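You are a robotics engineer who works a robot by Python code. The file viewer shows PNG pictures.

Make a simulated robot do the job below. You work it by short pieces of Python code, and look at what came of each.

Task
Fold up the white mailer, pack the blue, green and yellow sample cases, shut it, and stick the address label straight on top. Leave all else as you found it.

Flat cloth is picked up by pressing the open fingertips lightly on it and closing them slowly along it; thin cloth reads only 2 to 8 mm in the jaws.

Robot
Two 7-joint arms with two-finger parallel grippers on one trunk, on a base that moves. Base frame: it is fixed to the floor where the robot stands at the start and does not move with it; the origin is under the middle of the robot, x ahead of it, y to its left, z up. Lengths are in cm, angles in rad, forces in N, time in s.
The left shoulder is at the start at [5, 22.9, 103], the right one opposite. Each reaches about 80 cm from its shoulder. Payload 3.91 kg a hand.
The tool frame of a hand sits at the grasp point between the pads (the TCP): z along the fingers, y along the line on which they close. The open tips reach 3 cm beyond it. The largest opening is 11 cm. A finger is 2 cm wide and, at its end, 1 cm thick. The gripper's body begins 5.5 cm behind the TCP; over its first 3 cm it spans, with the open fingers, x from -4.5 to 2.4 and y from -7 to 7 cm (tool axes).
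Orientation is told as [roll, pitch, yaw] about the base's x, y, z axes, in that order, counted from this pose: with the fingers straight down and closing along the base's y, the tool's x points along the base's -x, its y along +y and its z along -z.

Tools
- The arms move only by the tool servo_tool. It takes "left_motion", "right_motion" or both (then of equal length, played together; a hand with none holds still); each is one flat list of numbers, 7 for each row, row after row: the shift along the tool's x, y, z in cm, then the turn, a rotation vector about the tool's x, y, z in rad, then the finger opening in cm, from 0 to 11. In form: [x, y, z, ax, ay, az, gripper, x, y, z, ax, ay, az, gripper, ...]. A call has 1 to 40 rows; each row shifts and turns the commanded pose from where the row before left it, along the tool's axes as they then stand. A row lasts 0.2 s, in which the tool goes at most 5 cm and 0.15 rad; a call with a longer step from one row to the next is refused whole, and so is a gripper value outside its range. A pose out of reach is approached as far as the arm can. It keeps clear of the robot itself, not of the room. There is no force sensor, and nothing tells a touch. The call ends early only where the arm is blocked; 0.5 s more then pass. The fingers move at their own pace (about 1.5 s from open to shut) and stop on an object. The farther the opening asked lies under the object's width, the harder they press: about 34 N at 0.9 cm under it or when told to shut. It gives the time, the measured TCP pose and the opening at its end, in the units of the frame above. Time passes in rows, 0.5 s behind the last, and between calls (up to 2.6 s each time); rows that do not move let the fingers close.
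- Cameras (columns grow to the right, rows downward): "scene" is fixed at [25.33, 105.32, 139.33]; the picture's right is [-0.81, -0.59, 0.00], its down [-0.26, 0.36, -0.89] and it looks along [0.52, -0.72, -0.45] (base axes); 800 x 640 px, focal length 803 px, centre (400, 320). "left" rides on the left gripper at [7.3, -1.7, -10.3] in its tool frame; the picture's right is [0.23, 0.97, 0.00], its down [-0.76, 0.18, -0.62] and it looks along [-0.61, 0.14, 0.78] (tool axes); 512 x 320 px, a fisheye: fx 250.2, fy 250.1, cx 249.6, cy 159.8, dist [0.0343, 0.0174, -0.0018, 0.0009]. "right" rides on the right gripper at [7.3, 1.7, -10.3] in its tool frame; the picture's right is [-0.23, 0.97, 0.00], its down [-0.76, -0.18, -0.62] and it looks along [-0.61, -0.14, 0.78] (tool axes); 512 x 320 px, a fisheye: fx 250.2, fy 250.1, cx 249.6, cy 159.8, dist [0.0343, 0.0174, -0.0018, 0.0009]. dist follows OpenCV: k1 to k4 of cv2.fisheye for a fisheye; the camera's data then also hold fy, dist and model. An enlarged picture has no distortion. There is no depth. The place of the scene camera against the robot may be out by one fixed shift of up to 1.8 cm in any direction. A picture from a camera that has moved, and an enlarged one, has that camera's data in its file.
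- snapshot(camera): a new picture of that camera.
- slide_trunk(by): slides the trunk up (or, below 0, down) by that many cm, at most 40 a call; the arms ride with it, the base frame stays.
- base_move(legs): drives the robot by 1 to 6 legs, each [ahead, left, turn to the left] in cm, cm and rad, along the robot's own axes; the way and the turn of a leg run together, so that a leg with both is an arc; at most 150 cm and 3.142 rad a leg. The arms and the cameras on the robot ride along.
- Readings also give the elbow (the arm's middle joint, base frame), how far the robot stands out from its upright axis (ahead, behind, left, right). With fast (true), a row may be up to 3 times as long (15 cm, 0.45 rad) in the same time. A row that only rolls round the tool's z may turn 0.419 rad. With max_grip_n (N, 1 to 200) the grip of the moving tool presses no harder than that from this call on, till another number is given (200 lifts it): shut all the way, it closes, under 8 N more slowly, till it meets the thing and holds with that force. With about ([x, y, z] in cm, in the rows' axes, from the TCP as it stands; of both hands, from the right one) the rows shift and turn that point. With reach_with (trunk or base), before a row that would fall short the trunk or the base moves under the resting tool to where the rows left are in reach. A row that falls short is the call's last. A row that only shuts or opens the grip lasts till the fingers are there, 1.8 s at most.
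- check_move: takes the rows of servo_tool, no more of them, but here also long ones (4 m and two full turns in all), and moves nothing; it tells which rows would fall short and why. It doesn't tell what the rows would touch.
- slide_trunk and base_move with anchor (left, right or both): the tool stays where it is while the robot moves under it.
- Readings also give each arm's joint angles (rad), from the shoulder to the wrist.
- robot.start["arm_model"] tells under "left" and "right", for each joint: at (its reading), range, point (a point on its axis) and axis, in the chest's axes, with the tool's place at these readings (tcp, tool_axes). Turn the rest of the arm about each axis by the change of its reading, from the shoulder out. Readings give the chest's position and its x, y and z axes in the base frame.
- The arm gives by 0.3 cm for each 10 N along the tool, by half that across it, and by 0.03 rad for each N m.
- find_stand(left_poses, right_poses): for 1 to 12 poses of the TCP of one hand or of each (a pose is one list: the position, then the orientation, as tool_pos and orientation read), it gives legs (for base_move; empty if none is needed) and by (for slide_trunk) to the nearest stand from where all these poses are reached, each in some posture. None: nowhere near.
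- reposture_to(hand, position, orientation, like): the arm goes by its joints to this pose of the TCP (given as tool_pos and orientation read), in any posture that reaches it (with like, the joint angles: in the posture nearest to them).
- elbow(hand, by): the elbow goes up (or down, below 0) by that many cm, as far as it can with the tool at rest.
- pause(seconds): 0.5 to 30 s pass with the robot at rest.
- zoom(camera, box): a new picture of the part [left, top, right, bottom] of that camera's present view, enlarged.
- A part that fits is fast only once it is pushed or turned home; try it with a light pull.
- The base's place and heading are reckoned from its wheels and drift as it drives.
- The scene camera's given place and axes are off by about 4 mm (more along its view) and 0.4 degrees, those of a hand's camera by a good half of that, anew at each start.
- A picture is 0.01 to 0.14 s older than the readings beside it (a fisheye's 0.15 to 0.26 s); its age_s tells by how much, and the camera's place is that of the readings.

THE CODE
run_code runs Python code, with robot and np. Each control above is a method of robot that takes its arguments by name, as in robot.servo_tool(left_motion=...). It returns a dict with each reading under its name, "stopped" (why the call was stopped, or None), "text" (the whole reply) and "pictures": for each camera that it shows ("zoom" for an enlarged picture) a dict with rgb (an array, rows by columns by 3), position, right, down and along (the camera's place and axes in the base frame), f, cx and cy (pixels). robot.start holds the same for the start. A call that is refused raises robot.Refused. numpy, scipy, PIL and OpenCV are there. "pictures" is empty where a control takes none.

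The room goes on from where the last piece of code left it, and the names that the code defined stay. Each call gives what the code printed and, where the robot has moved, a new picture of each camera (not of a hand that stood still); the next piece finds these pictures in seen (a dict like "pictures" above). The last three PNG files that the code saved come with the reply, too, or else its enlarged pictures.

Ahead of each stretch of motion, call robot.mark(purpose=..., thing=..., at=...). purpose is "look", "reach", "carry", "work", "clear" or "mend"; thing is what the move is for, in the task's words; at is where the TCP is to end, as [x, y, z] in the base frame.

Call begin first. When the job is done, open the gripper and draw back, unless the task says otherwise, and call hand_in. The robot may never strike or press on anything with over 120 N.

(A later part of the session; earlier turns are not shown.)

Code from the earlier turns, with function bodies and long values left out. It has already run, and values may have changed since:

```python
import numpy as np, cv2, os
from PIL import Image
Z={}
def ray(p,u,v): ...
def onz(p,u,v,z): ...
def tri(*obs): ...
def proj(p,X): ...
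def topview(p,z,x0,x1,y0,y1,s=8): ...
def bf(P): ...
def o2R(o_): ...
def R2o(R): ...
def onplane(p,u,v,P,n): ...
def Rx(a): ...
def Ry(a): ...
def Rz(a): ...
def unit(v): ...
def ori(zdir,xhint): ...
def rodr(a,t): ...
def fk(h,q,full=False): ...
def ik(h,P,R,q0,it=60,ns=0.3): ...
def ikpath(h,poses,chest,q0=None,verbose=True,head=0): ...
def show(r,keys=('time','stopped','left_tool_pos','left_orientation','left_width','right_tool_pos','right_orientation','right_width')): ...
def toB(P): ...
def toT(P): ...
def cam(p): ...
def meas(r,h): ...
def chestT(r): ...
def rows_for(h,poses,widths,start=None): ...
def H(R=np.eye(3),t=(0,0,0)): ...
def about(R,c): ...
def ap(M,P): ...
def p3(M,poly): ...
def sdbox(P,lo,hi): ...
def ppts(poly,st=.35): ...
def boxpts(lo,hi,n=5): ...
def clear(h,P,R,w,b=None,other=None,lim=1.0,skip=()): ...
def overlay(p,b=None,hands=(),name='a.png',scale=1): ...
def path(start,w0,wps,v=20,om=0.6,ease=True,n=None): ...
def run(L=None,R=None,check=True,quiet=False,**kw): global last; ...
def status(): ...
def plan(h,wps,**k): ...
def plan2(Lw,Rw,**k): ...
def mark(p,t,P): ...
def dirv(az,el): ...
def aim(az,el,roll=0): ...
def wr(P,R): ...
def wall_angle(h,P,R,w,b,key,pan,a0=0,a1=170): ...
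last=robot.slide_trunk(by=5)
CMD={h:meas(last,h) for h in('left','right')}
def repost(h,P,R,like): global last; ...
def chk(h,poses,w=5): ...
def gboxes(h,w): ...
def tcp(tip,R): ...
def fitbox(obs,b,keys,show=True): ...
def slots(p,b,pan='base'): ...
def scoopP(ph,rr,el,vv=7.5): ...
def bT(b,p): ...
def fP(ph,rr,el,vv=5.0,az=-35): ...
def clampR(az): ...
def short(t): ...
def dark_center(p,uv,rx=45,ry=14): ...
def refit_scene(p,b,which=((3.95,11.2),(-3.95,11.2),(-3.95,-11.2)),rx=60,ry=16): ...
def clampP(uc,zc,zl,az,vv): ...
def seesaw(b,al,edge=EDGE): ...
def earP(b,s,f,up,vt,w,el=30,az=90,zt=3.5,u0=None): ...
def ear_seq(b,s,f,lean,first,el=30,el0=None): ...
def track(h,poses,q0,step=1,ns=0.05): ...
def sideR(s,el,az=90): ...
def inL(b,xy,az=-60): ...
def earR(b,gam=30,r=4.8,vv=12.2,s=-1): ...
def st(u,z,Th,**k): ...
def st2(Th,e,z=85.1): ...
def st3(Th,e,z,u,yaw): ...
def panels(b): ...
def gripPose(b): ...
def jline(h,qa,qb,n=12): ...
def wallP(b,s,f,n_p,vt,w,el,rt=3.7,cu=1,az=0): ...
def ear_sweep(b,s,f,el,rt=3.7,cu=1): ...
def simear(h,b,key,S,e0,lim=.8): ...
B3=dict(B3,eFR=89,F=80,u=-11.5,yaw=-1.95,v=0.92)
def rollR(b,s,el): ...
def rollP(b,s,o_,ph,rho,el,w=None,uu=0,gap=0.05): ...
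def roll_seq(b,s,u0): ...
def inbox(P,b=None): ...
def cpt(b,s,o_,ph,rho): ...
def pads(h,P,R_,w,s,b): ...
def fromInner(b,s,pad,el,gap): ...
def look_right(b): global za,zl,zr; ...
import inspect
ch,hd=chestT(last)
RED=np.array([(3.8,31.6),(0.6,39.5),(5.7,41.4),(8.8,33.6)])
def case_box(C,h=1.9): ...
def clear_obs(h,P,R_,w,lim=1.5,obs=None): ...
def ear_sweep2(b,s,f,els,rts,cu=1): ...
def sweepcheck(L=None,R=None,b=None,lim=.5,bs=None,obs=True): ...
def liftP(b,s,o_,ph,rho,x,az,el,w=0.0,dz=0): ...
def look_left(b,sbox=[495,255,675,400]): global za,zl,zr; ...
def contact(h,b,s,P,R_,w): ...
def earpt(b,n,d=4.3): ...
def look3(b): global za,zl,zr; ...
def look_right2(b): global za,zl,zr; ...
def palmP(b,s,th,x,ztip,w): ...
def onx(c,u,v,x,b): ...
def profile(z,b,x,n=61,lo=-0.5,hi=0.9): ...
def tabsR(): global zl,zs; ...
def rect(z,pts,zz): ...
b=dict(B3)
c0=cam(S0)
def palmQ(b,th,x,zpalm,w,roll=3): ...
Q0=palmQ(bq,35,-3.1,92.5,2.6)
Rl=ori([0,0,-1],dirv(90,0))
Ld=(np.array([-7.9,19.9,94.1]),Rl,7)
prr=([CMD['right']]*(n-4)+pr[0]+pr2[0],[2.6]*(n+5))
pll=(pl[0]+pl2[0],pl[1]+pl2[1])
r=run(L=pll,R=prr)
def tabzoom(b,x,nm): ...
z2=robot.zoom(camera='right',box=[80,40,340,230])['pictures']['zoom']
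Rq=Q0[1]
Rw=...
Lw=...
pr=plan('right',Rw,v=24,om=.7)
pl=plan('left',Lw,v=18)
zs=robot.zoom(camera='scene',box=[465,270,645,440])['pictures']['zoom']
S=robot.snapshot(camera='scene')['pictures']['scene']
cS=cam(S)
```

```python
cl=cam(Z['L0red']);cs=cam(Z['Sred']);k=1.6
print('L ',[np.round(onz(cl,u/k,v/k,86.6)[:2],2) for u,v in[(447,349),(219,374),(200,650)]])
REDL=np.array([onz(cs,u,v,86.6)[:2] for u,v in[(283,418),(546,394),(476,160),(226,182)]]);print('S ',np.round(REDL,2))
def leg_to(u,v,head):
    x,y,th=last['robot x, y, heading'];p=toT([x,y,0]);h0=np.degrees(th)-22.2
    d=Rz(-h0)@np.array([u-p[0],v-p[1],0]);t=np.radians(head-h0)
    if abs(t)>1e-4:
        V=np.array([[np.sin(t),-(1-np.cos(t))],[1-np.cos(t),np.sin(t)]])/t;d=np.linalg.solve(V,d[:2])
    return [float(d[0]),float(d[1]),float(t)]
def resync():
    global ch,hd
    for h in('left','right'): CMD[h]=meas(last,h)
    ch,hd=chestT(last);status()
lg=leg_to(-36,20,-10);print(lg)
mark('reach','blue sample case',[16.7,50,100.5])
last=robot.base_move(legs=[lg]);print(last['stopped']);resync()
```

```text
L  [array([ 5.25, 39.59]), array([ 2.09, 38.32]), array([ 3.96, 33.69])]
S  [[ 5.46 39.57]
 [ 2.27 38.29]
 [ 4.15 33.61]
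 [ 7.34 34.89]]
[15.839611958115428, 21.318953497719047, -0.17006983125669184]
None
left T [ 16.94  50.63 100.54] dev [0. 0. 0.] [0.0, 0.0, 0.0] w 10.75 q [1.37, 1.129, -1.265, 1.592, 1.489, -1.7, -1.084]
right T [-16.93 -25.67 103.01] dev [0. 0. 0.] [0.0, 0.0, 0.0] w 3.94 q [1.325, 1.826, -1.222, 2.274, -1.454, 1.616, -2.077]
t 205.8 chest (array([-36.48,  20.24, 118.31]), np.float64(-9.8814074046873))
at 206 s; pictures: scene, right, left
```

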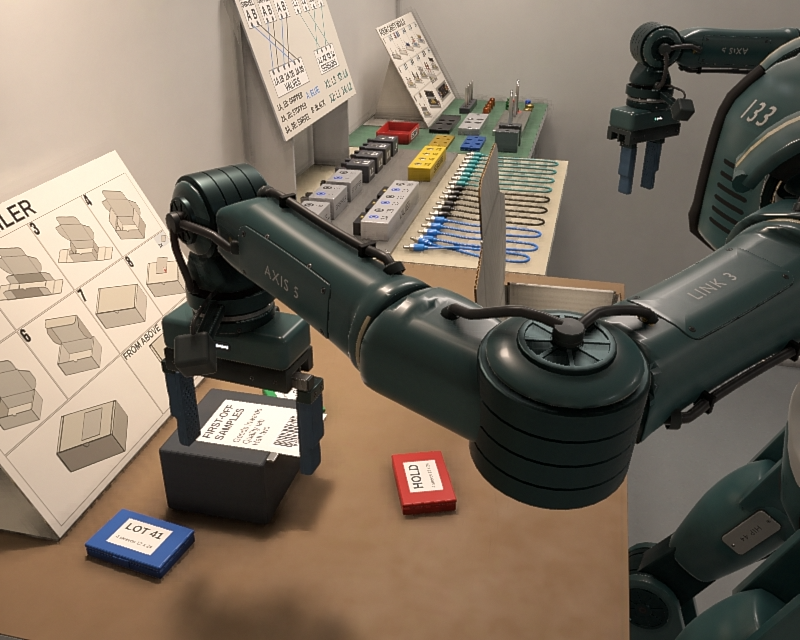

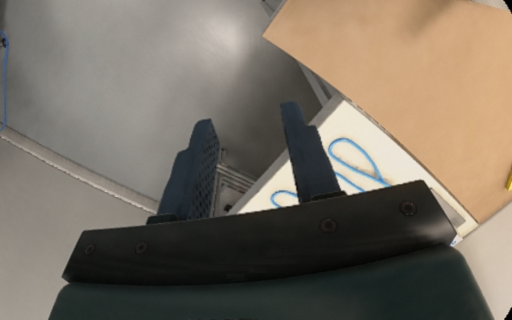

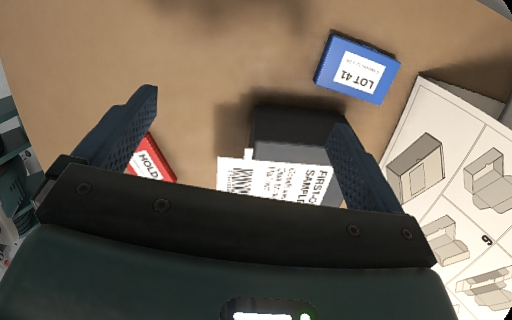

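```python
Z['Lb']=robot.zoom(camera='left',box=[305,20,410,115])['pictures']['zoom'];overlay(Z['Lb'],None,[],'a.png',1.6)
Z['Llab']=robot.zoom(camera='left',box=[205,95,355,215])['pictures']['zoom'];overlay(Z['Llab'],None,[],'b.png',1.8)
zs=robot.zoom(camera='scene',box=[150,280,400,480])['pictures']['zoom'];overlay(zs,None,[('left',*CMD['left'],10.75)],'c.png',1.3)
```

```text
at 206 s; pictures: a.png, b.png, c.png
```

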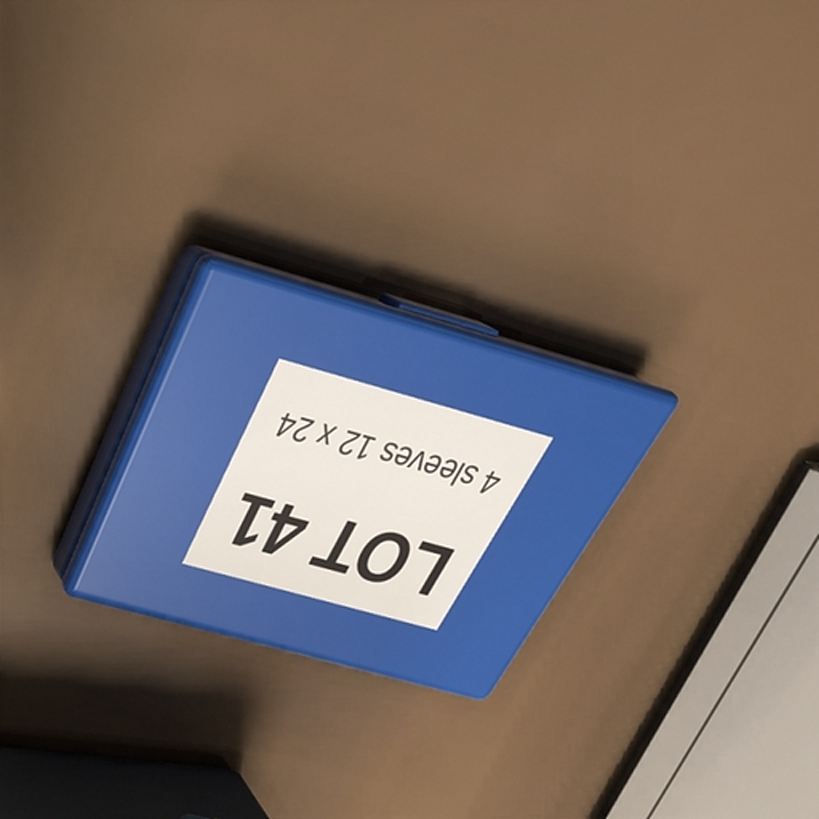

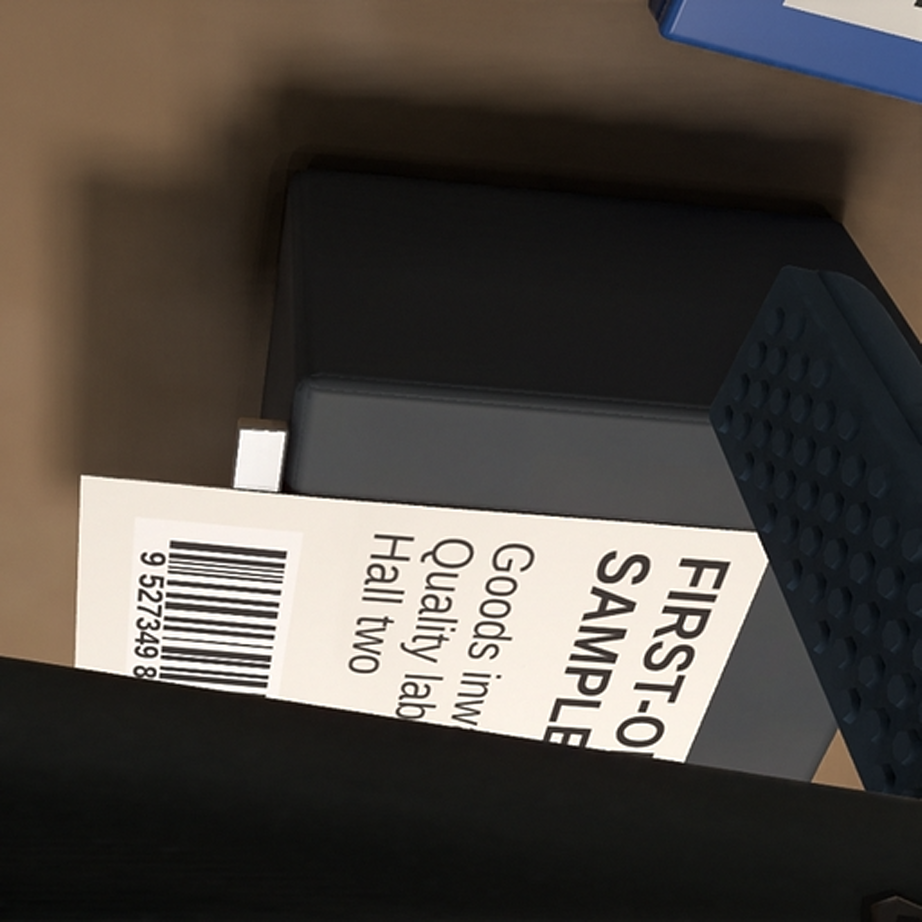

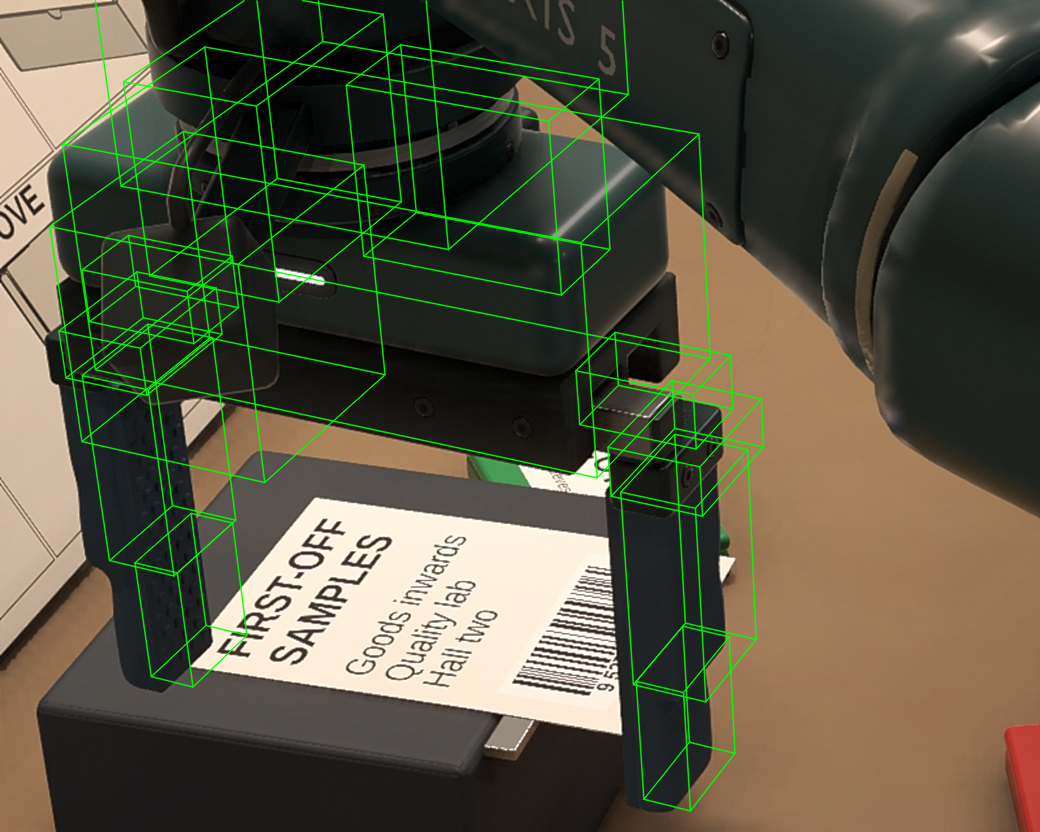

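```python
k=1.6;pts=[(u/k,v/k) for u,v in[(438,630),(182,563),(278,359),(553,437)]]
cb_,l1,l2,a1,a2=rect(Z['Lb'],pts,86.6);print(cb_,l1,l2,a1,a2)
print('scene',rect(Z['blue'],[(336,144),(602,224),(464,369),(191,283)],86.6))
cl=cam(Z['Llab']);k=1.8
print('label corner',tri((cl,81/k,476/k),(cam(Z['d']),817/1.3,452/1.3)))
for z in(92.3,92.5,92.7):print(z,np.round(onz(cl,81/k,476/k,z),2),np.round(onz(cam(Z['d']),817/1.3,452/1.3,z),2))
OBS={'red':case_box(RED),'disp':(np.array([23.6,40.15,88.8]),np.eye(3),np.array([5.8,6,3.8])),'label':(np.array([19.5,40.1,92.5]),np.eye(3),np.array([5,3.6,.1])),
 'board':(np.array([37.5+8.5+.3,31.7,85+14]),Ry(31.5),np.array([.3,21,16.4]))}
zs=robot.zoom(camera='scene',box=[465,270,645,440])['pictures']['zoom'];overlay(zs,b,[],'a.png',1.3)
```

```text
[28.45 51.62] 5.046824302804734 3.4195223001082633 171.8862441057314 82.21994438567731
scene (array([29.09, 52.05]), np.float64(5.073058686423003), np.float64(3.434755939514217), np.float64(172.13226928909248), np.float64(81.98401638594434))
label corner (array([14.84, 44.47, 93.19]), [0.30519316996092055, 0.305193169960928])
92.3 [14.59 43.43 92.3 ] [15.38 43.74 92.3 ]
92.5 [14.61 43.59 92.5 ] [15.27 44.   92.5 ]
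92.7 [14.63 43.74 92.7 ] [15.17 44.25 92.7 ]
at 206 s; pictures: a.png
```

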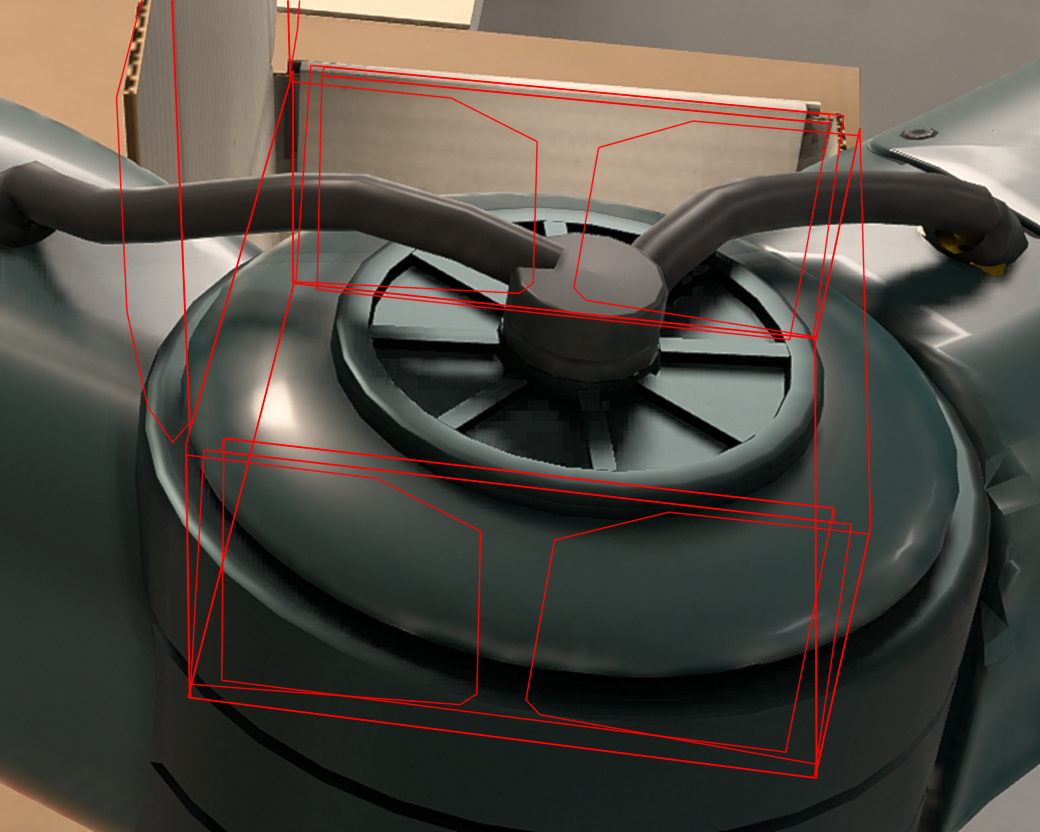

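```python
B3.update(u=-7.65,v=8.6,yaw=1.7);b=dict(B3)
def lean(az,th): return ori(dirv(az+180,90-th),dirv(az,0))   # camera toward az, wrist leaning to that side
Rg=lean(82,8);Pg=tcp([28.55,51.6,85.4],Rg)
Lw=[(Pg+[-2.5,0.6,8.5],Rg,10.8),(Pg+[0,0.3,3.5],Rg,10.8),(Pg,Rg,10.6)]
pl=plan('left',Lw,v=16);sweepcheck(pl,None,None,lim=.7)
Rp=lean(180+b['yaw'],8);Pp=tcp(bT(b,[3.5,-4.2,85.75]),Rp)
Cw=[(Pg+[-0.5,0.5,7],Rg,0),(np.array([13,47,98.5]),lean(105,8),0),(np.array([-7,31,99]),lean(150,8),0),(np.array([-7.5,13,98]),lean(178,8),0),(Pp+[-1.0,0.3,7.5],Rp,0)]
pc=path((Pg,Rg),0,Cw,v=26,om=.7);sweepcheck((pc[0],[8.6]*len(pc[0])),None,b,lim=1.5)
print(clear('left',Pp,Rp,9.2,b,lim=1.0),len(pc[0]))
print(short(chk('left',pl[0]+pc[0]+[(Pp,Rp)],8.6)))
_=track('left',pl[0]+pc[0]+[(Pp,Rp)],np.array(last['left_joint angles']),5)
```

```text
7 left [28.6 52.  88.4] [(0.26, 'tip+', 'TABLE'), (0.26, 'tip-', 'TABLE')]
[(0.31, 'tip+', 'base'), (0.31, 'tip-', 'base'), (0.45, 'fin-', 'iR'), (0.45, 'fin-', 'rR'), (0.5, 'blk-', 'iR'), (0.5, 'blk-', 'rR'), (0.61, 'tip+', 'TABLE'), (0.61, 'tip-', 'TABLE'), (0.8, 'fin-', 'eBR'), (0.99, 'blk-', 'oR'), (1.0, 'tip-', 'iR')] 23
left hand would fall short: row 21, 22, 23, 24 (row 21: joint 4 at its end (1 is at the shoulder); short by 1.8 cm and 0.052 rad; another posture of t
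0 [ 1.39  1.11 -1.28  1.53  1.5  -1.69 -1.13] 0.00 0.00 [20.39 49.79 -2.32]
5 [ 1.34  0.74 -1.33  0.71  1.54 -1.5  -1.59] 0.00 0.00 [28.74 42.28 -5.1 ]
10 [ 1.4   0.8  -1.34  0.82  1.55 -1.56 -1.51] 0.00 0.00 [27.77 43.75 -3.46]
15 [ 1.35  1.28 -1.34  1.95  1.57 -1.48 -0.4 ] 0.00 0.00 [15.48 52.08 -1.94]
20 [ 1.34  1.17 -1.35  2.5   1.45 -1.56  0.77] 1.18 0.02 [18.62 50.69 -2.74]
25 [ 1.43  0.42 -1.49  2.33  1.36 -1.72  1.84] 0.00 0.00 [33.85 33.74 -3.96]
30 [ 1.51 -0.06 -1.62  1.75  1.37 -1.6   2.01] 0.00 0.00 [35.78 19.17 -2.07]
31 [ 1.39 -0.07 -1.76  1.66  1.25 -1.47  1.98] 0.00 0.00 [35.26 18.89 -5.81]
at 206 s; pictures: scene
```

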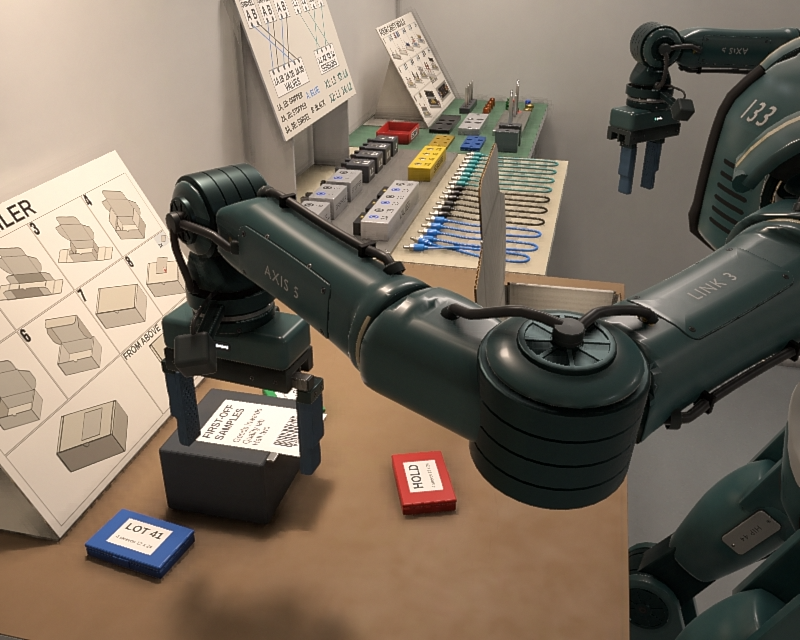

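```python
def armpts(h,q):
    pts=fk(h,q,True)[2];return (Rz(hd)@np.array(pts).T).T+ch
def segd(Q,A,B_):
    t=np.clip((Q-A)@(B_-A)/((B_-A)@(B_-A)),0,1);return np.linalg.norm(Q-A-t[:,None]*(B_-A),axis=1).min()
def armclear(h,q,b):
    p=armpts(h,q);Q=np.vstack([p3(M,ppts(poly)) for n,(M,poly) in panels(b).items() if n in('lid','tuck','dL','dR','back')])
    return np.round([segd(Q,p[1],p[3])-6,segd(Q,p[3],p[3]+1e-3)-7,segd(Q,p[3],p[5])-4.8,segd(Q,p[5],p[5]+1e-3)-5],1)
def tracka(h,poses,q0,b,step=3):
    q=np.array(q0,float)
    for i,(P,R_) in enumerate(poses):
        q,ep,er=ik(h,Rz(-hd)@(np.array(P,float)-ch),Rz(-hd)@R_,q,it=14,ns=0.05)
        if i%step==0 or i==len(poses)-1 or ep>.2: print(i,np.round(P,0),np.round(q,2),'%.1f'%ep,'elb',np.round(armpts(h,q)[3],0),armclear(h,q,b))
    return q
Pp=tcp(bT(b,[3.5,4.2,85.75]),Rp)
Cw=[(Pg+[-0.5,0.5,7],Rg,0),(np.array([13,46,98.5]),lean(105,4),0),(np.array([-4,35,98]),lean(150,-6),0),(np.array([-7.2,24,97.5]),lean(175,-6),0),(Pp+[-1.6,0.6,7.8],lean(180+b['yaw'],4),0)]
pc=path((Pg,Rg),0,Cw,v=26,om=.7);sweepcheck((pc[0],[8.6]*len(pc[0])),None,b,lim=1.5)
print(clear('left',Pp,Rp,9.2,b,lim=1.0),len(pc[0]))
print(short(chk('left',pl[0]+pc[0]+[(Pp,Rp)],8.6)))
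_=tracka('left',pl[0]+pc[0]+[(Pp,Rp)],np.array(last['left_joint angles']),b)
```

```text
21 left [-6.5 15.  96.7] [(1.12, 'tip+', 'iL'), (1.12, 'tip+', 'rL'), (1.14, 'tip+', 'oL')]
22 left [-6.3 13.5 96.5] [(1.29, 'tip+', 'iL'), (1.29, 'tip+', 'rL')]
[(0.31, 'tip+', 'base'), (0.31, 'tip-', 'base'), (0.51, 'fin+', 'iL'), (0.56, 'blk+', 'iL'), (0.56, 'blk+', 'rL'), (0.58, 'fin+', 'rL'), (0.61, 'tip+', 'TABLE'), (0.61, 'tip-', 'TABLE'), (0.8, 'fin+', 'eBL')] 23
ok
0 [ 18.  51. 100.] [ 1.39  1.11 -1.28  1.53  1.5  -1.69 -1.13] 0.0 elb [ -8.  66. 116.] [29.5 35.9 29.4 29.5]
3 [26. 53. 97.] [ 1.39  0.89 -1.31  1.    1.54 -1.59 -1.44] 0.0 elb [ -3.  61. 115.] [27.3 30.3 30.9 35.4]
6 [29. 52. 89.] [ 1.3   0.71 -1.34  0.68  1.54 -1.45 -1.61] 0.0 elb [ -1.  56. 112.] [24.  24.9 26.7 35.4]
9 [28. 52. 93.] [ 1.37  0.76 -1.34  0.75  1.54 -1.52 -1.57] 0.0 elb [ -1.  58. 114.] [25.1 26.5 28.3 36.1]
12 [22. 50. 98.] [ 1.39  1.02 -1.35  1.34  1.55 -1.56 -1.03] 0.0 elb [ -6.  64. 116.] [28.8 33.7 29.7 30.6]
15 [11. 45. 98.] [ 1.38  1.2  -1.37  1.92  1.54 -1.57 -0.35] 0.0 elb [-10.  68. 116.] [30.  38.2 21.2 21. ]
18 [ 3. 41. 98.] [ 1.4   1.21 -1.41  2.2   1.54 -1.62  0.23] 0.0 elb [-10.  68. 116.] [30.  38.3 15.8 15.6]
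21 [-3. 37. 98.] [ 1.43  1.09 -1.46  2.36  1.57 -1.65  0.81] 0.0 elb [ -7.  65. 116.] [29.4 35.5 12.2 12. ]
24 [-6. 31. 98.] [ 1.46  0.86 -1.52  2.38  1.6  -1.62  1.37] 0.0 elb [ -2.  60. 116.] [26.9 29.6  8.7  8.5]
27 [-7. 22. 97.] [ 1.5   0.52 -1.58  2.26  1.55 -1.56  1.85] 0.0 elb [  2.  51. 116.] [20.9 20.8  4.4  4.2]
30 [-6. 13. 97.] [ 1.55  0.22 -1.65  2.06  1.45 -1.54  2.05] 0.0 elb [  3.  41. 117.] [14.8 13.9  2.9  4.9]
31 [-5. 13. 89.] [ 1.44  0.18 -1.82  1.97  1.22 -1.44  2.05] 0.0 elb [  3.  40. 114.] [11.8 10.8  1.3  3.9]
at 206 s; pictures: scene
```

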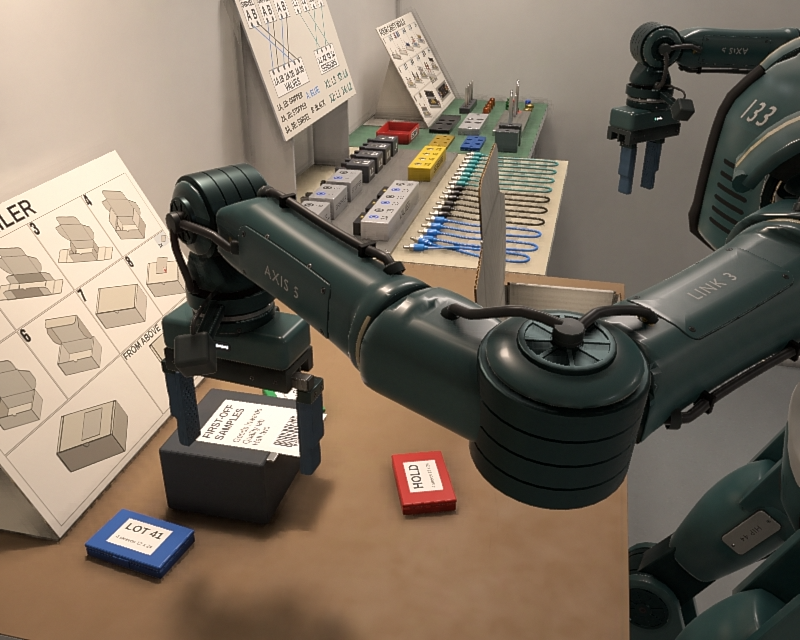

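```python
TH=14
Rg=lean(82,TH);Pg=tcp([28.55,51.6,85.5],Rg)
Lw=[(Pg+[-2.5,0.8,8.5],Rg,10.8),(Pg+[0,0.4,3.5],Rg,10.8),(Pg,Rg,10.6)]
pl=plan('left',Lw,v=16);sweepcheck(pl,None,None,lim=.7)
mark('reach','blue sample case',Pg)
run(L=pl)
z_=robot.zoom(camera='left',box=[100,20,400,220])['pictures']['zoom'];overlay(z_,None,[],'a.png',1.6)
z_=robot.zoom(camera='scene',box=[65,470,225,598])['pictures']['zoom'];overlay(z_,None,[],'b.png')
```

```text
8 left [28.7 52.3 88.4] [(0.25, 'tip+', 'TABLE'), (0.25, 'tip-', 'TABLE')]
left T [28.64 52.43 88.37] dev [-0.01  0.11 -0.04] [0.003, 0.004, -0.003] w 10.75 q [1.26, 0.656, -1.196, 0.511, 1.536, -1.485, -1.74]
right T [-16.89 -25.66 102.86] dev [ 0.04  0.02 -0.15] [0.0, -0.0, -0.002] w 3.94 q [1.325, 1.826, -1.222, 2.274, -1.454, 1.616, -2.077]
t 208.0 chest (array([-36.38,  20.19, 118.27]), np.float64(-1.6814074046873007))
at 208 s; pictures: scene, left, a.png, b.png
```

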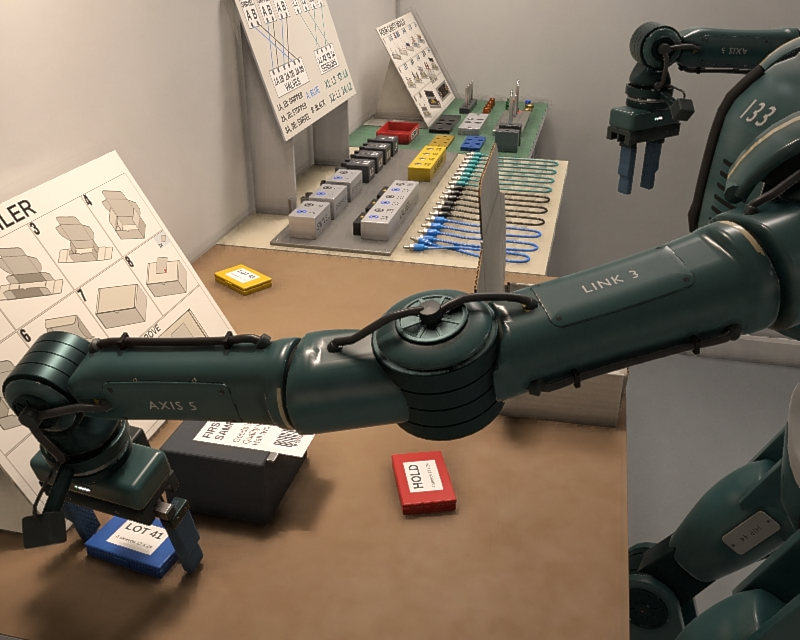

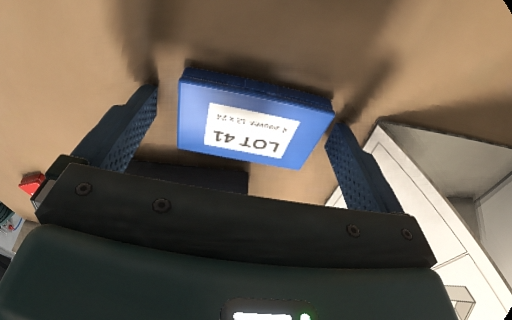

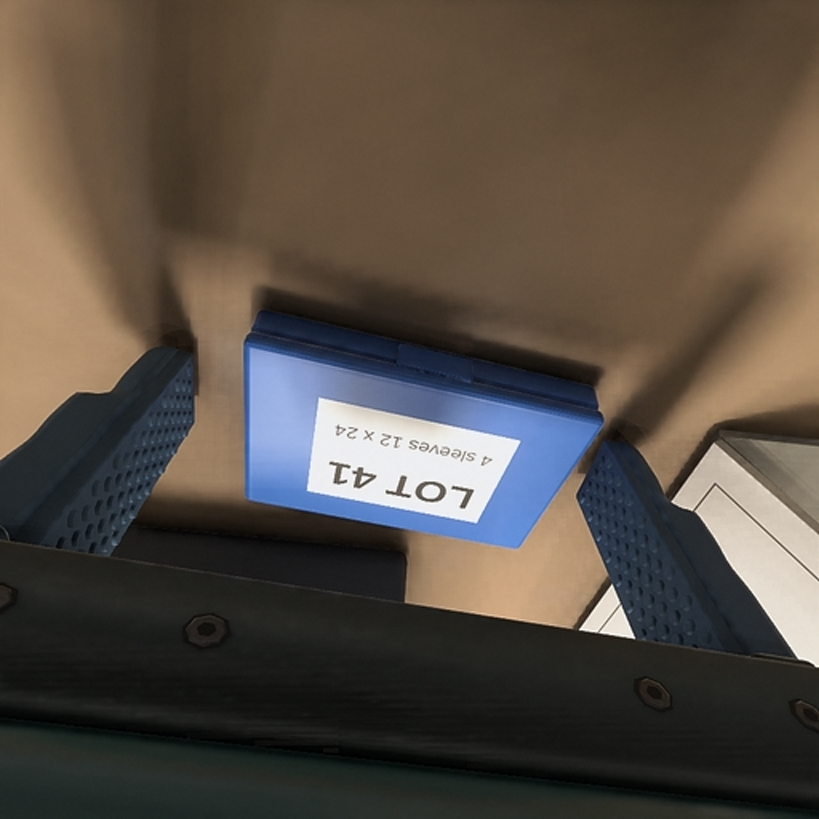

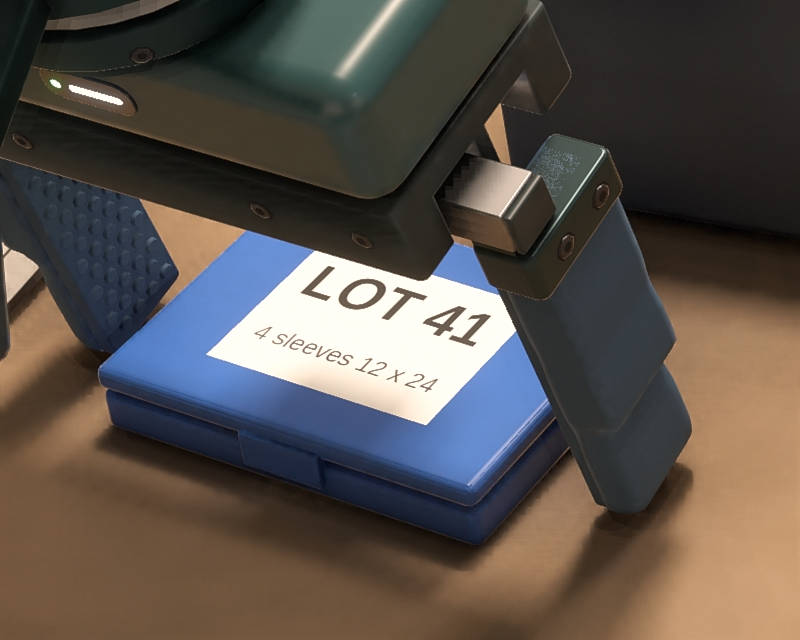

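```python
TH=22.2;LN=14
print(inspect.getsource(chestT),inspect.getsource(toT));ch,hd=chestT(last);print(ch,hd)
Rp=lean(180+b['yaw'],LN);Pp=tcp(bT(b,[3.5,4.2,85.85]),Rp)
Cw=[(Pg+[-0.5,0.5,7],Rg,0),(np.array([13,46.5,98.5]),lean(105,7),0),(np.array([-4,35,98]),lean(150,-4),0),(np.array([-7.2,24,98]),lean(175,-2),0),(Pp+[-1.2,0.3,8.5],lean(180+b['yaw'],11),0)]
pc=path((Pg,Rg),0,Cw,v=26,om=.7);sweepcheck((pc[0],[8.6]*len(pc[0])),None,b,lim=1.5)
print(short(chk('left',pc[0]+[(Pp,Rp)],8.6)))
mark('reach','blue sample case',Pg)
run(L=([(Pg,Rg)],[0]),max_grip_n=22)
assert 8.1<last['left_width']<8.8
mark('carry','blue sample case',Pp)
run(L=pc)
print('elbow',toT(last['left_elbow']),armclear('left',np.array(last['left_joint angles']),b))
zl=robot.snapshot(camera='left')['pictures']['left'];overlay(zl,b,[],'a.png',2.4)
```

```text
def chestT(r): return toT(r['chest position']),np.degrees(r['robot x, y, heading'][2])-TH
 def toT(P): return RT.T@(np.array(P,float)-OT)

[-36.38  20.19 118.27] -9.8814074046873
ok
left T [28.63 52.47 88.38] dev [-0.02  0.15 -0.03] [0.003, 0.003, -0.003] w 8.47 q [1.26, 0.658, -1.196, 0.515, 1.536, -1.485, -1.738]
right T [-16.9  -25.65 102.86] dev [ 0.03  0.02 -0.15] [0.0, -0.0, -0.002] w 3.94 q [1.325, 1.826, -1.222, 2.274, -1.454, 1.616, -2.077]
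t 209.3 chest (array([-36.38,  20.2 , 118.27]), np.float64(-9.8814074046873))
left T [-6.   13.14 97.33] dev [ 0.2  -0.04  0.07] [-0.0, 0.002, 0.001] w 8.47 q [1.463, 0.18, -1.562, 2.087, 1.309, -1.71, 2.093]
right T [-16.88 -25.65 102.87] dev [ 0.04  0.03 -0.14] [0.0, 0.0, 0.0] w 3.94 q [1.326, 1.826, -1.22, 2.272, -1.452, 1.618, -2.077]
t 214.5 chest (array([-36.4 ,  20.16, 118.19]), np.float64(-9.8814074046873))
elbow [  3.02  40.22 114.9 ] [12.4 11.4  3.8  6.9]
at 215 s; pictures: scene, left, a.png
```

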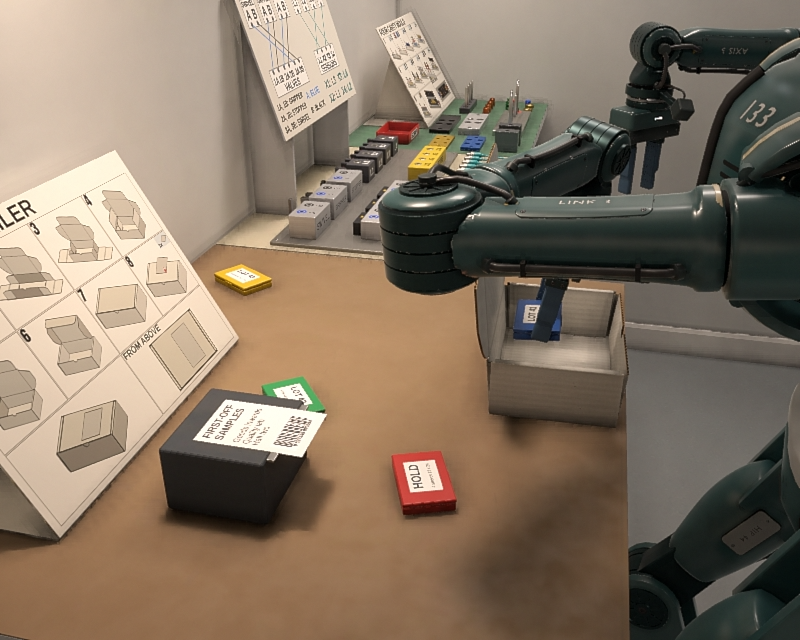

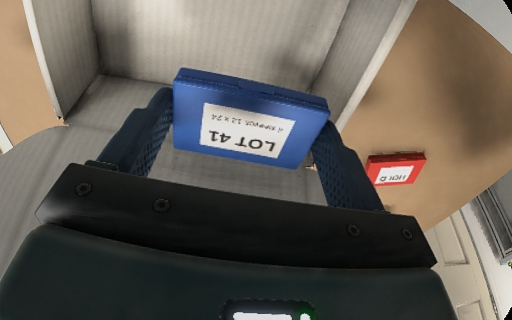

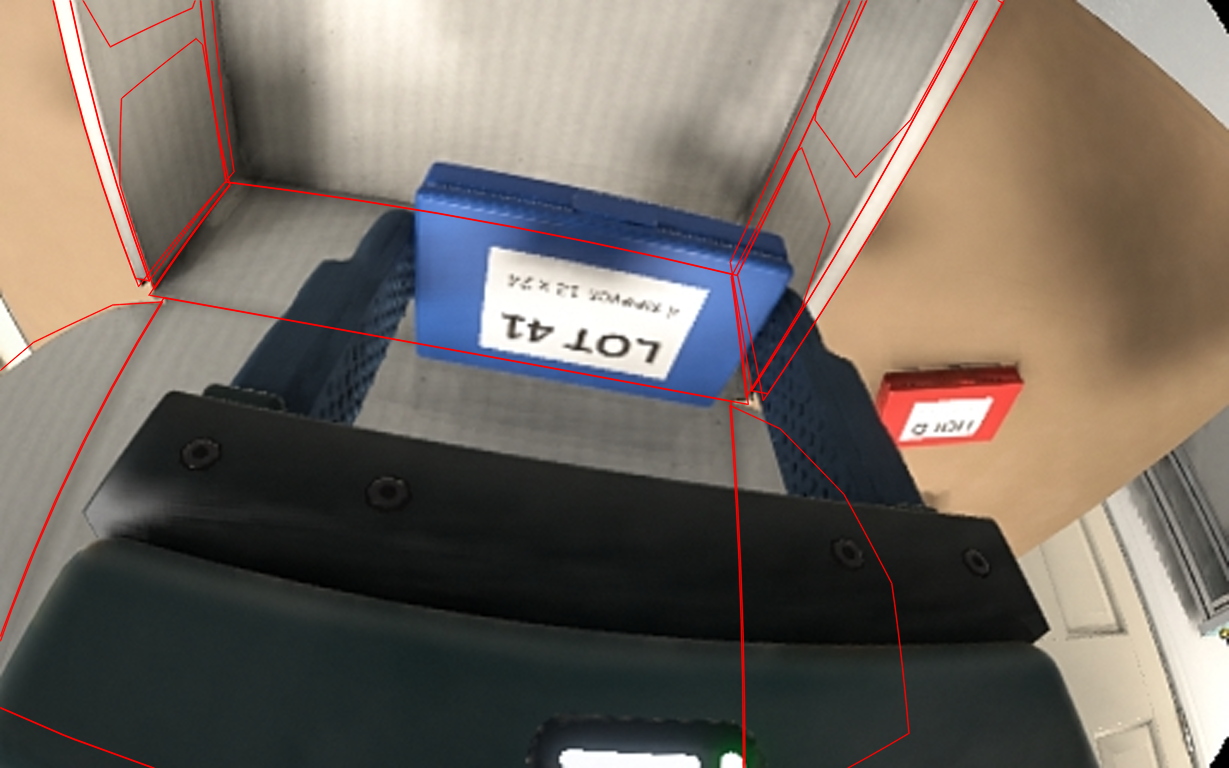

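```python
Pp=tcp(bT(b,[3.4,4.15,85.78]),Rp)
pd=plan('left',[(Pp+[-0.2,0,3],Rp,0),(Pp,Rp,0)],v=12);sweepcheck((pd[0],[8.5]*len(pd[0])),None,b,lim=.4)
run(L=pd)
mark('clear','blue sample case',Pp+[0,0,8])
run(L=([(Pp,Rp)],[9.3]),quiet=True)
Rg=lean(217.7,0);Pg=tcp([23.5,24.55,85.35],Rg)
Lw=[(Pp+[-0.8,0,8.7],lean(181.7,11),9.3),(np.array([-7.2,24,98]),lean(183,-2),9.8),(np.array([-3,35,98]),lean(190,-4),10.8),(np.array([11,33,97.5]),lean(205,0),10.8),(Pg+[-1.5,0.8,7.5],Rg,10.8),(Pg+[0,0,3],Rg,10.8),(Pg,Rg,10.8)]
pl=plan('left',Lw,v=24,om=.7);sweepcheck(pl,None,b,lim=.45)
_=tracka('left',pl[0],np.array(last['left_joint angles']),b,4);print(short(chk('left',pl[0],10)))
```

```text
5 left [-5.1 12.8 88.7] [(0.24, 'tip+', 'base'), (0.24, 'tip-', 'base')]
left T [-5.02 12.82 88.73] dev [ 0.08 -0.01  0.04] [-0.001, 0.003, 0.004] w 8.47 q [1.346, 0.169, -1.759, 2.014, 1.063, -1.585, 2.094]
right T [-16.9  -25.65 102.88] dev [ 0.03  0.02 -0.13] [0.0, -0.0, -0.002] w 3.94 q [1.326, 1.826, -1.216, 2.272, -1.45, 1.621, -2.077]
t 216.1 chest (array([-36.38,  20.23, 118.17]), np.float64(-9.8814074046873))
18 left [23.5 24.6 88.4] [(0.35, 'tip+', 'TABLE'), (0.35, 'tip-', 'TABLE')]
0 [-5. 13. 91.] [ 1.38  0.17 -1.73  2.04  1.11 -1.61  2.1 ] 0.0 elb [  3.  40. 112.] [10.5  9.5  2.8  6.4]
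4 [-7. 19. 98.] [ 1.52  0.41 -1.58  2.24  1.48 -1.6   2.05] 0.0 elb [  3.  47. 117.] [18.7 18.2  5.4  5.5]
8 [-3. 35. 98.] [ 1.53  1.07 -1.58  2.37  1.59 -1.55  1.65] 0.0 elb [ -7.  65. 118.] [29.2 35.3 11.7 11.5]
12 [12. 33. 97.] [ 1.55  0.83 -1.61  1.81  1.55 -1.53  1.61] 0.0 elb [ -2.  59. 118.] [26.7 29.4 13.1 12.9]
16 [23. 25. 93.] [ 1.48  0.39 -1.63  1.1   1.54 -1.45  1.55] 0.0 elb [  3.  47. 116.] [17.6 17.  13.6 17.3]
18 [24. 25. 88.] [ 1.41  0.36 -1.65  1.04  1.51 -1.38  1.52] 0.0 elb [  3.  46. 113.] [16.  15.1 11.7 17.4]
ok
at 217 s; pictures: scene, left
```

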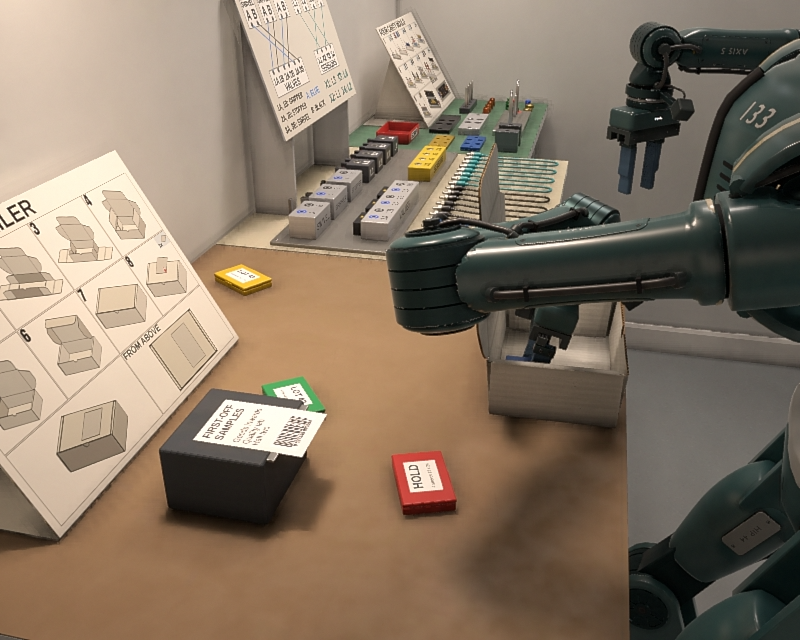

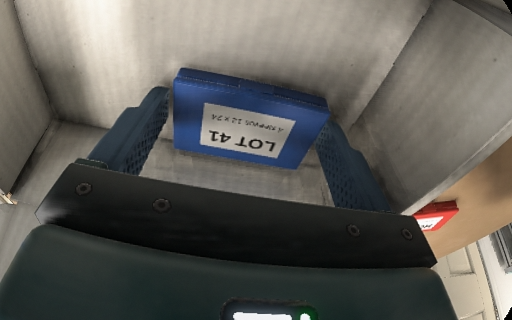

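```python
Z['blue_in']=robot.snapshot(camera='left')['pictures']['left']
z_=robot.zoom(camera='left',box=[330,0,470,130])['pictures']['zoom'];overlay(z_,None,[],'b.png',1.6)
z_=robot.zoom(camera='left',box=[0,0,110,140])['pictures']['zoom'];overlay(z_,None,[],'c.png',1.6)
print('blue in box',inbox([*rect(Z['blue_in'],[(278,159),(203,146),(203,102),(296,118)],86.9)[0],86.9],b))
mark('reach','green sample case',Pg)
run(L=pl)
z_=robot.zoom(camera='left',box=[100,20,400,220])['pictures']['zoom'];overlay(z_,None,[],'a.png',1.6);Z['Lg']=z_
```

```text
blue in box [3.6  4.05 1.75]
left T [23.48 24.71 88.36] dev [-0.02  0.16  0.01] [0.0, 0.001, -0.003] w 10.76 q [1.314, 0.349, -1.461, 1.026, 1.354, -1.464, 1.499]
right T [-16.9  -25.65 102.86] dev [ 0.03  0.02 -0.15] [0.0, -0.0, -0.002] w 3.94 q [1.325, 1.826, -1.222, 2.274, -1.454, 1.616, -2.077]
t 221.0 chest (array([-36.42,  20.3 , 118.38]), np.float64(-9.8814074046873))
at 221 s; pictures: scene, left, b.png, c.png, a.png
```

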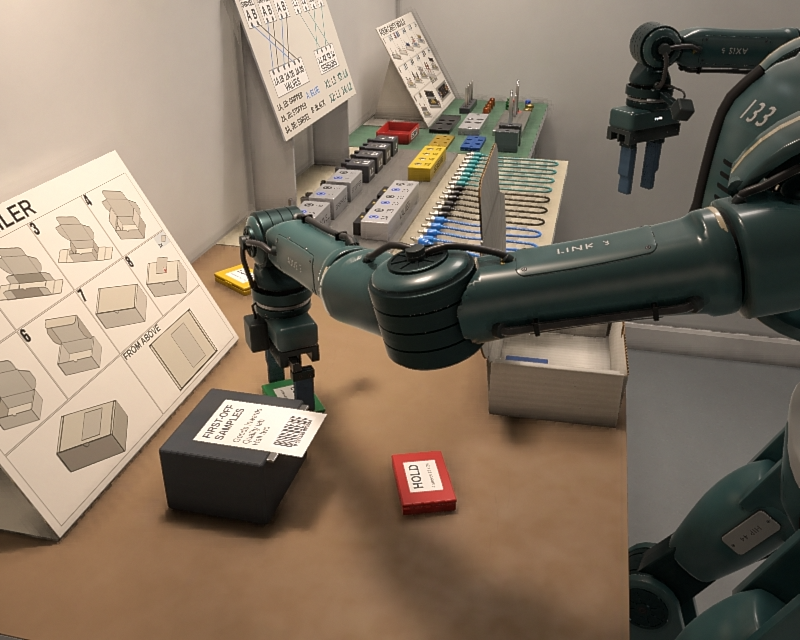

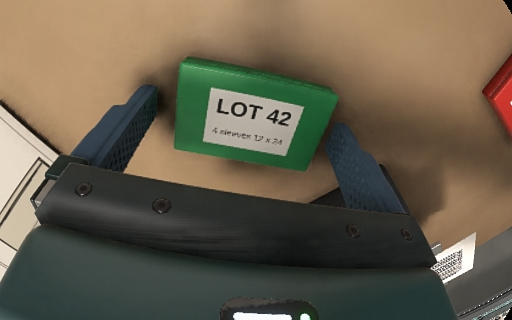

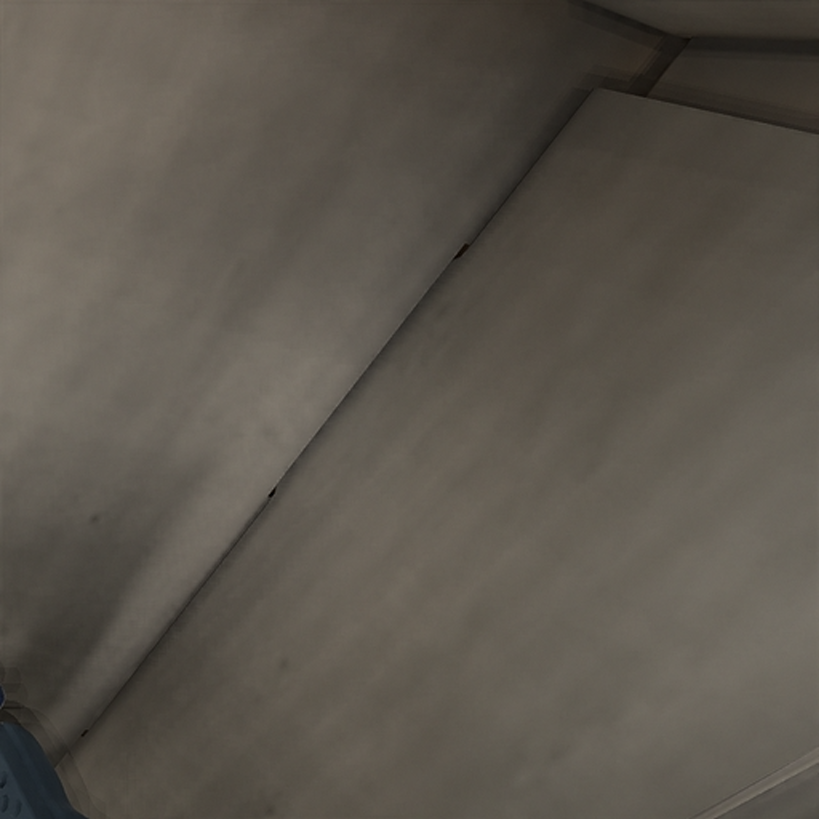

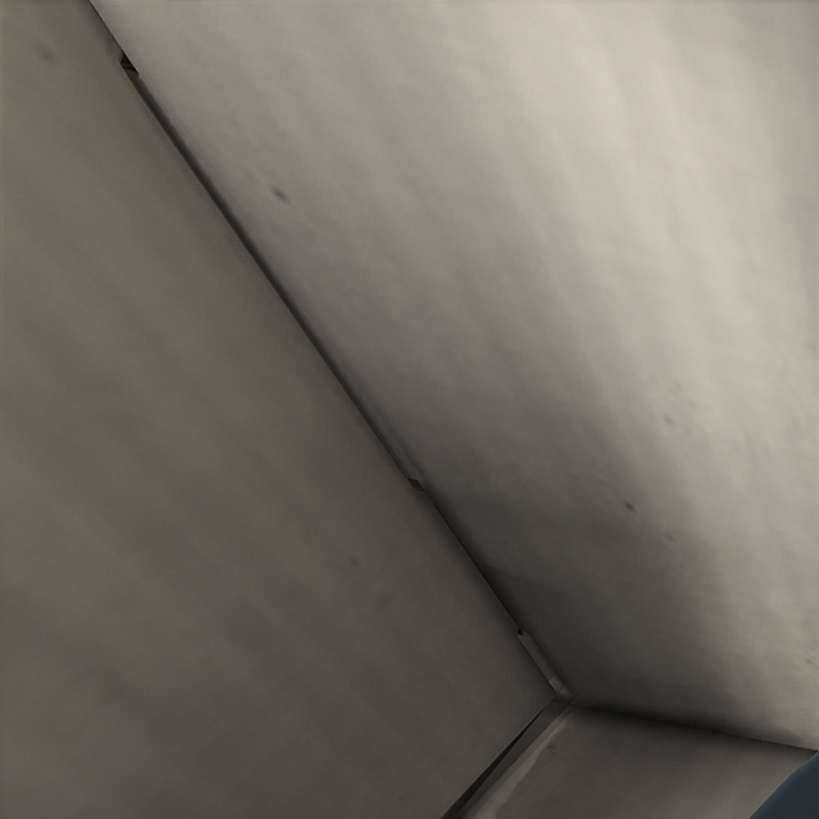

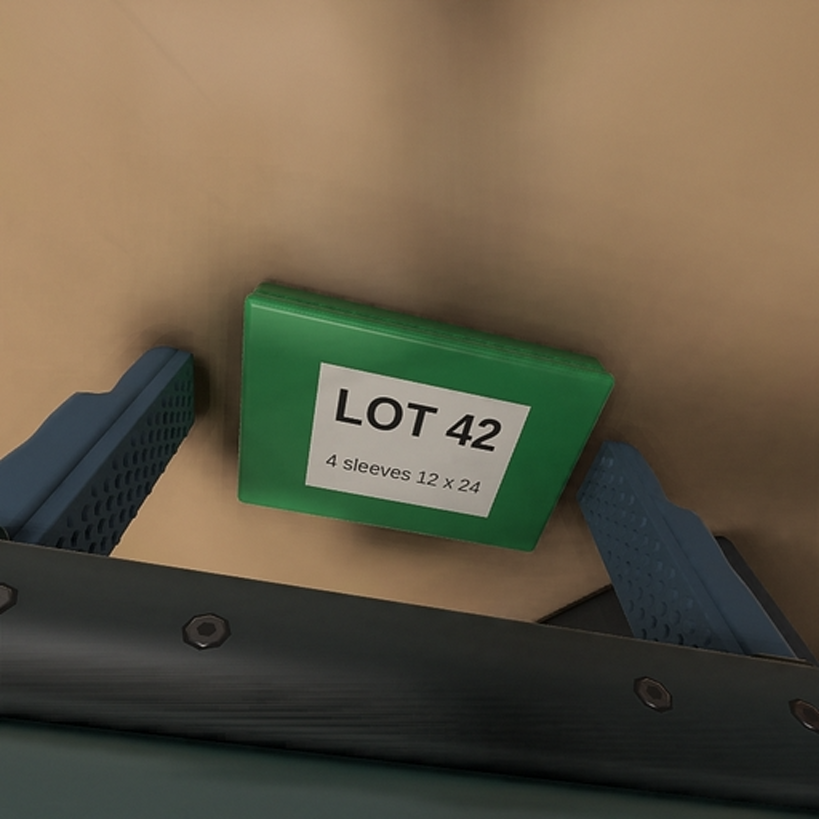

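```python
k=1.6;cg_,l1,l2,a1,a2=rect(Z['Lg'],[(u/k,v/k) for u,v in[(322,363),(531,406),(487,518),(305,487)]],86.6)
Pm,Rm=meas(last,'left');off=Rm.T@(np.array([*cg_,86.6])-Pm);print(cg_,l1,l2,a1,off)
Rp=lean(180+b['yaw'],0);Pp=tcp(bT(b,[-2.75+off[0],4.15,85.63]),Rp)
Cw=[(Pg+[-0.5,0.3,7],Rg,0),(np.array([11,33,98]),lean(205,0),0),(np.array([-3,35,98]),lean(190,-4),0),(np.array([-7.8,24,98]),lean(183,-6),0),(Pp+[0.3,0.6,8.3],lean(181.7,-3),0),(Pp+[0,0,3],Rp,0),(Pp,Rp,0)]
pc=path((Pg,Rg),0,Cw[:5],v=26,om=.7);pd=path(Cw[4][:2],0,Cw[5:],v=13)
pc=(pc[0][:-1]+pd[0][1:],[0]*(len(pc[0])+len(pd[0])-2))
sweepcheck((pc[0],[8.5]*len(pc[0])),None,b,lim=.7);t=chk('left',pc[0],8.5);print(len(pc[0]),short(t))
if t.startswith('every'):
    run(L=([(Pg,Rg)],[0]),quiet=True);print(last['left_width']);assert 8.1<last['left_width']<8.8
    mark('carry','green sample case',Pp)
    run(L=pc)
    zl=robot.snapshot(camera='left')['pictures']['left'];overlay(zl,b,[],'a.png',2.4)
```

```text
[23.29 24.34] 5.067538834107087 3.5145824398313827 128.4551772248439 [ 0.37 -0.18  1.76]
20 left [-10.2  12.7  88.6] [(0.33, 'tip+', 'base'), (0.33, 'tip-', 'base'), (0.63, 'tip+', 'TABLE'), (0.63, 'tip-', 'TABLE')]
21 ok
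8.46
left T [-10.12  12.71  88.62] dev [ 0.03  0.03 -0.01] [0.002, 0.002, 0.002] w 8.43 q [1.283, 0.169, -1.702, 2.023, 1.239, -1.539, 2.08]
right T [-16.91 -25.66 102.87] dev [ 0.02  0.01 -0.14] [0.0, -0.0, -0.002] w 3.94 q [1.325, 1.826, -1.222, 2.274, -1.454, 1.616, -2.077]
t 227.0 chest (array([-36.42,  20.3 , 118.4 ]), np.float64(-9.8814074046873))
at 227 s; pictures: scene, left, a.png
```

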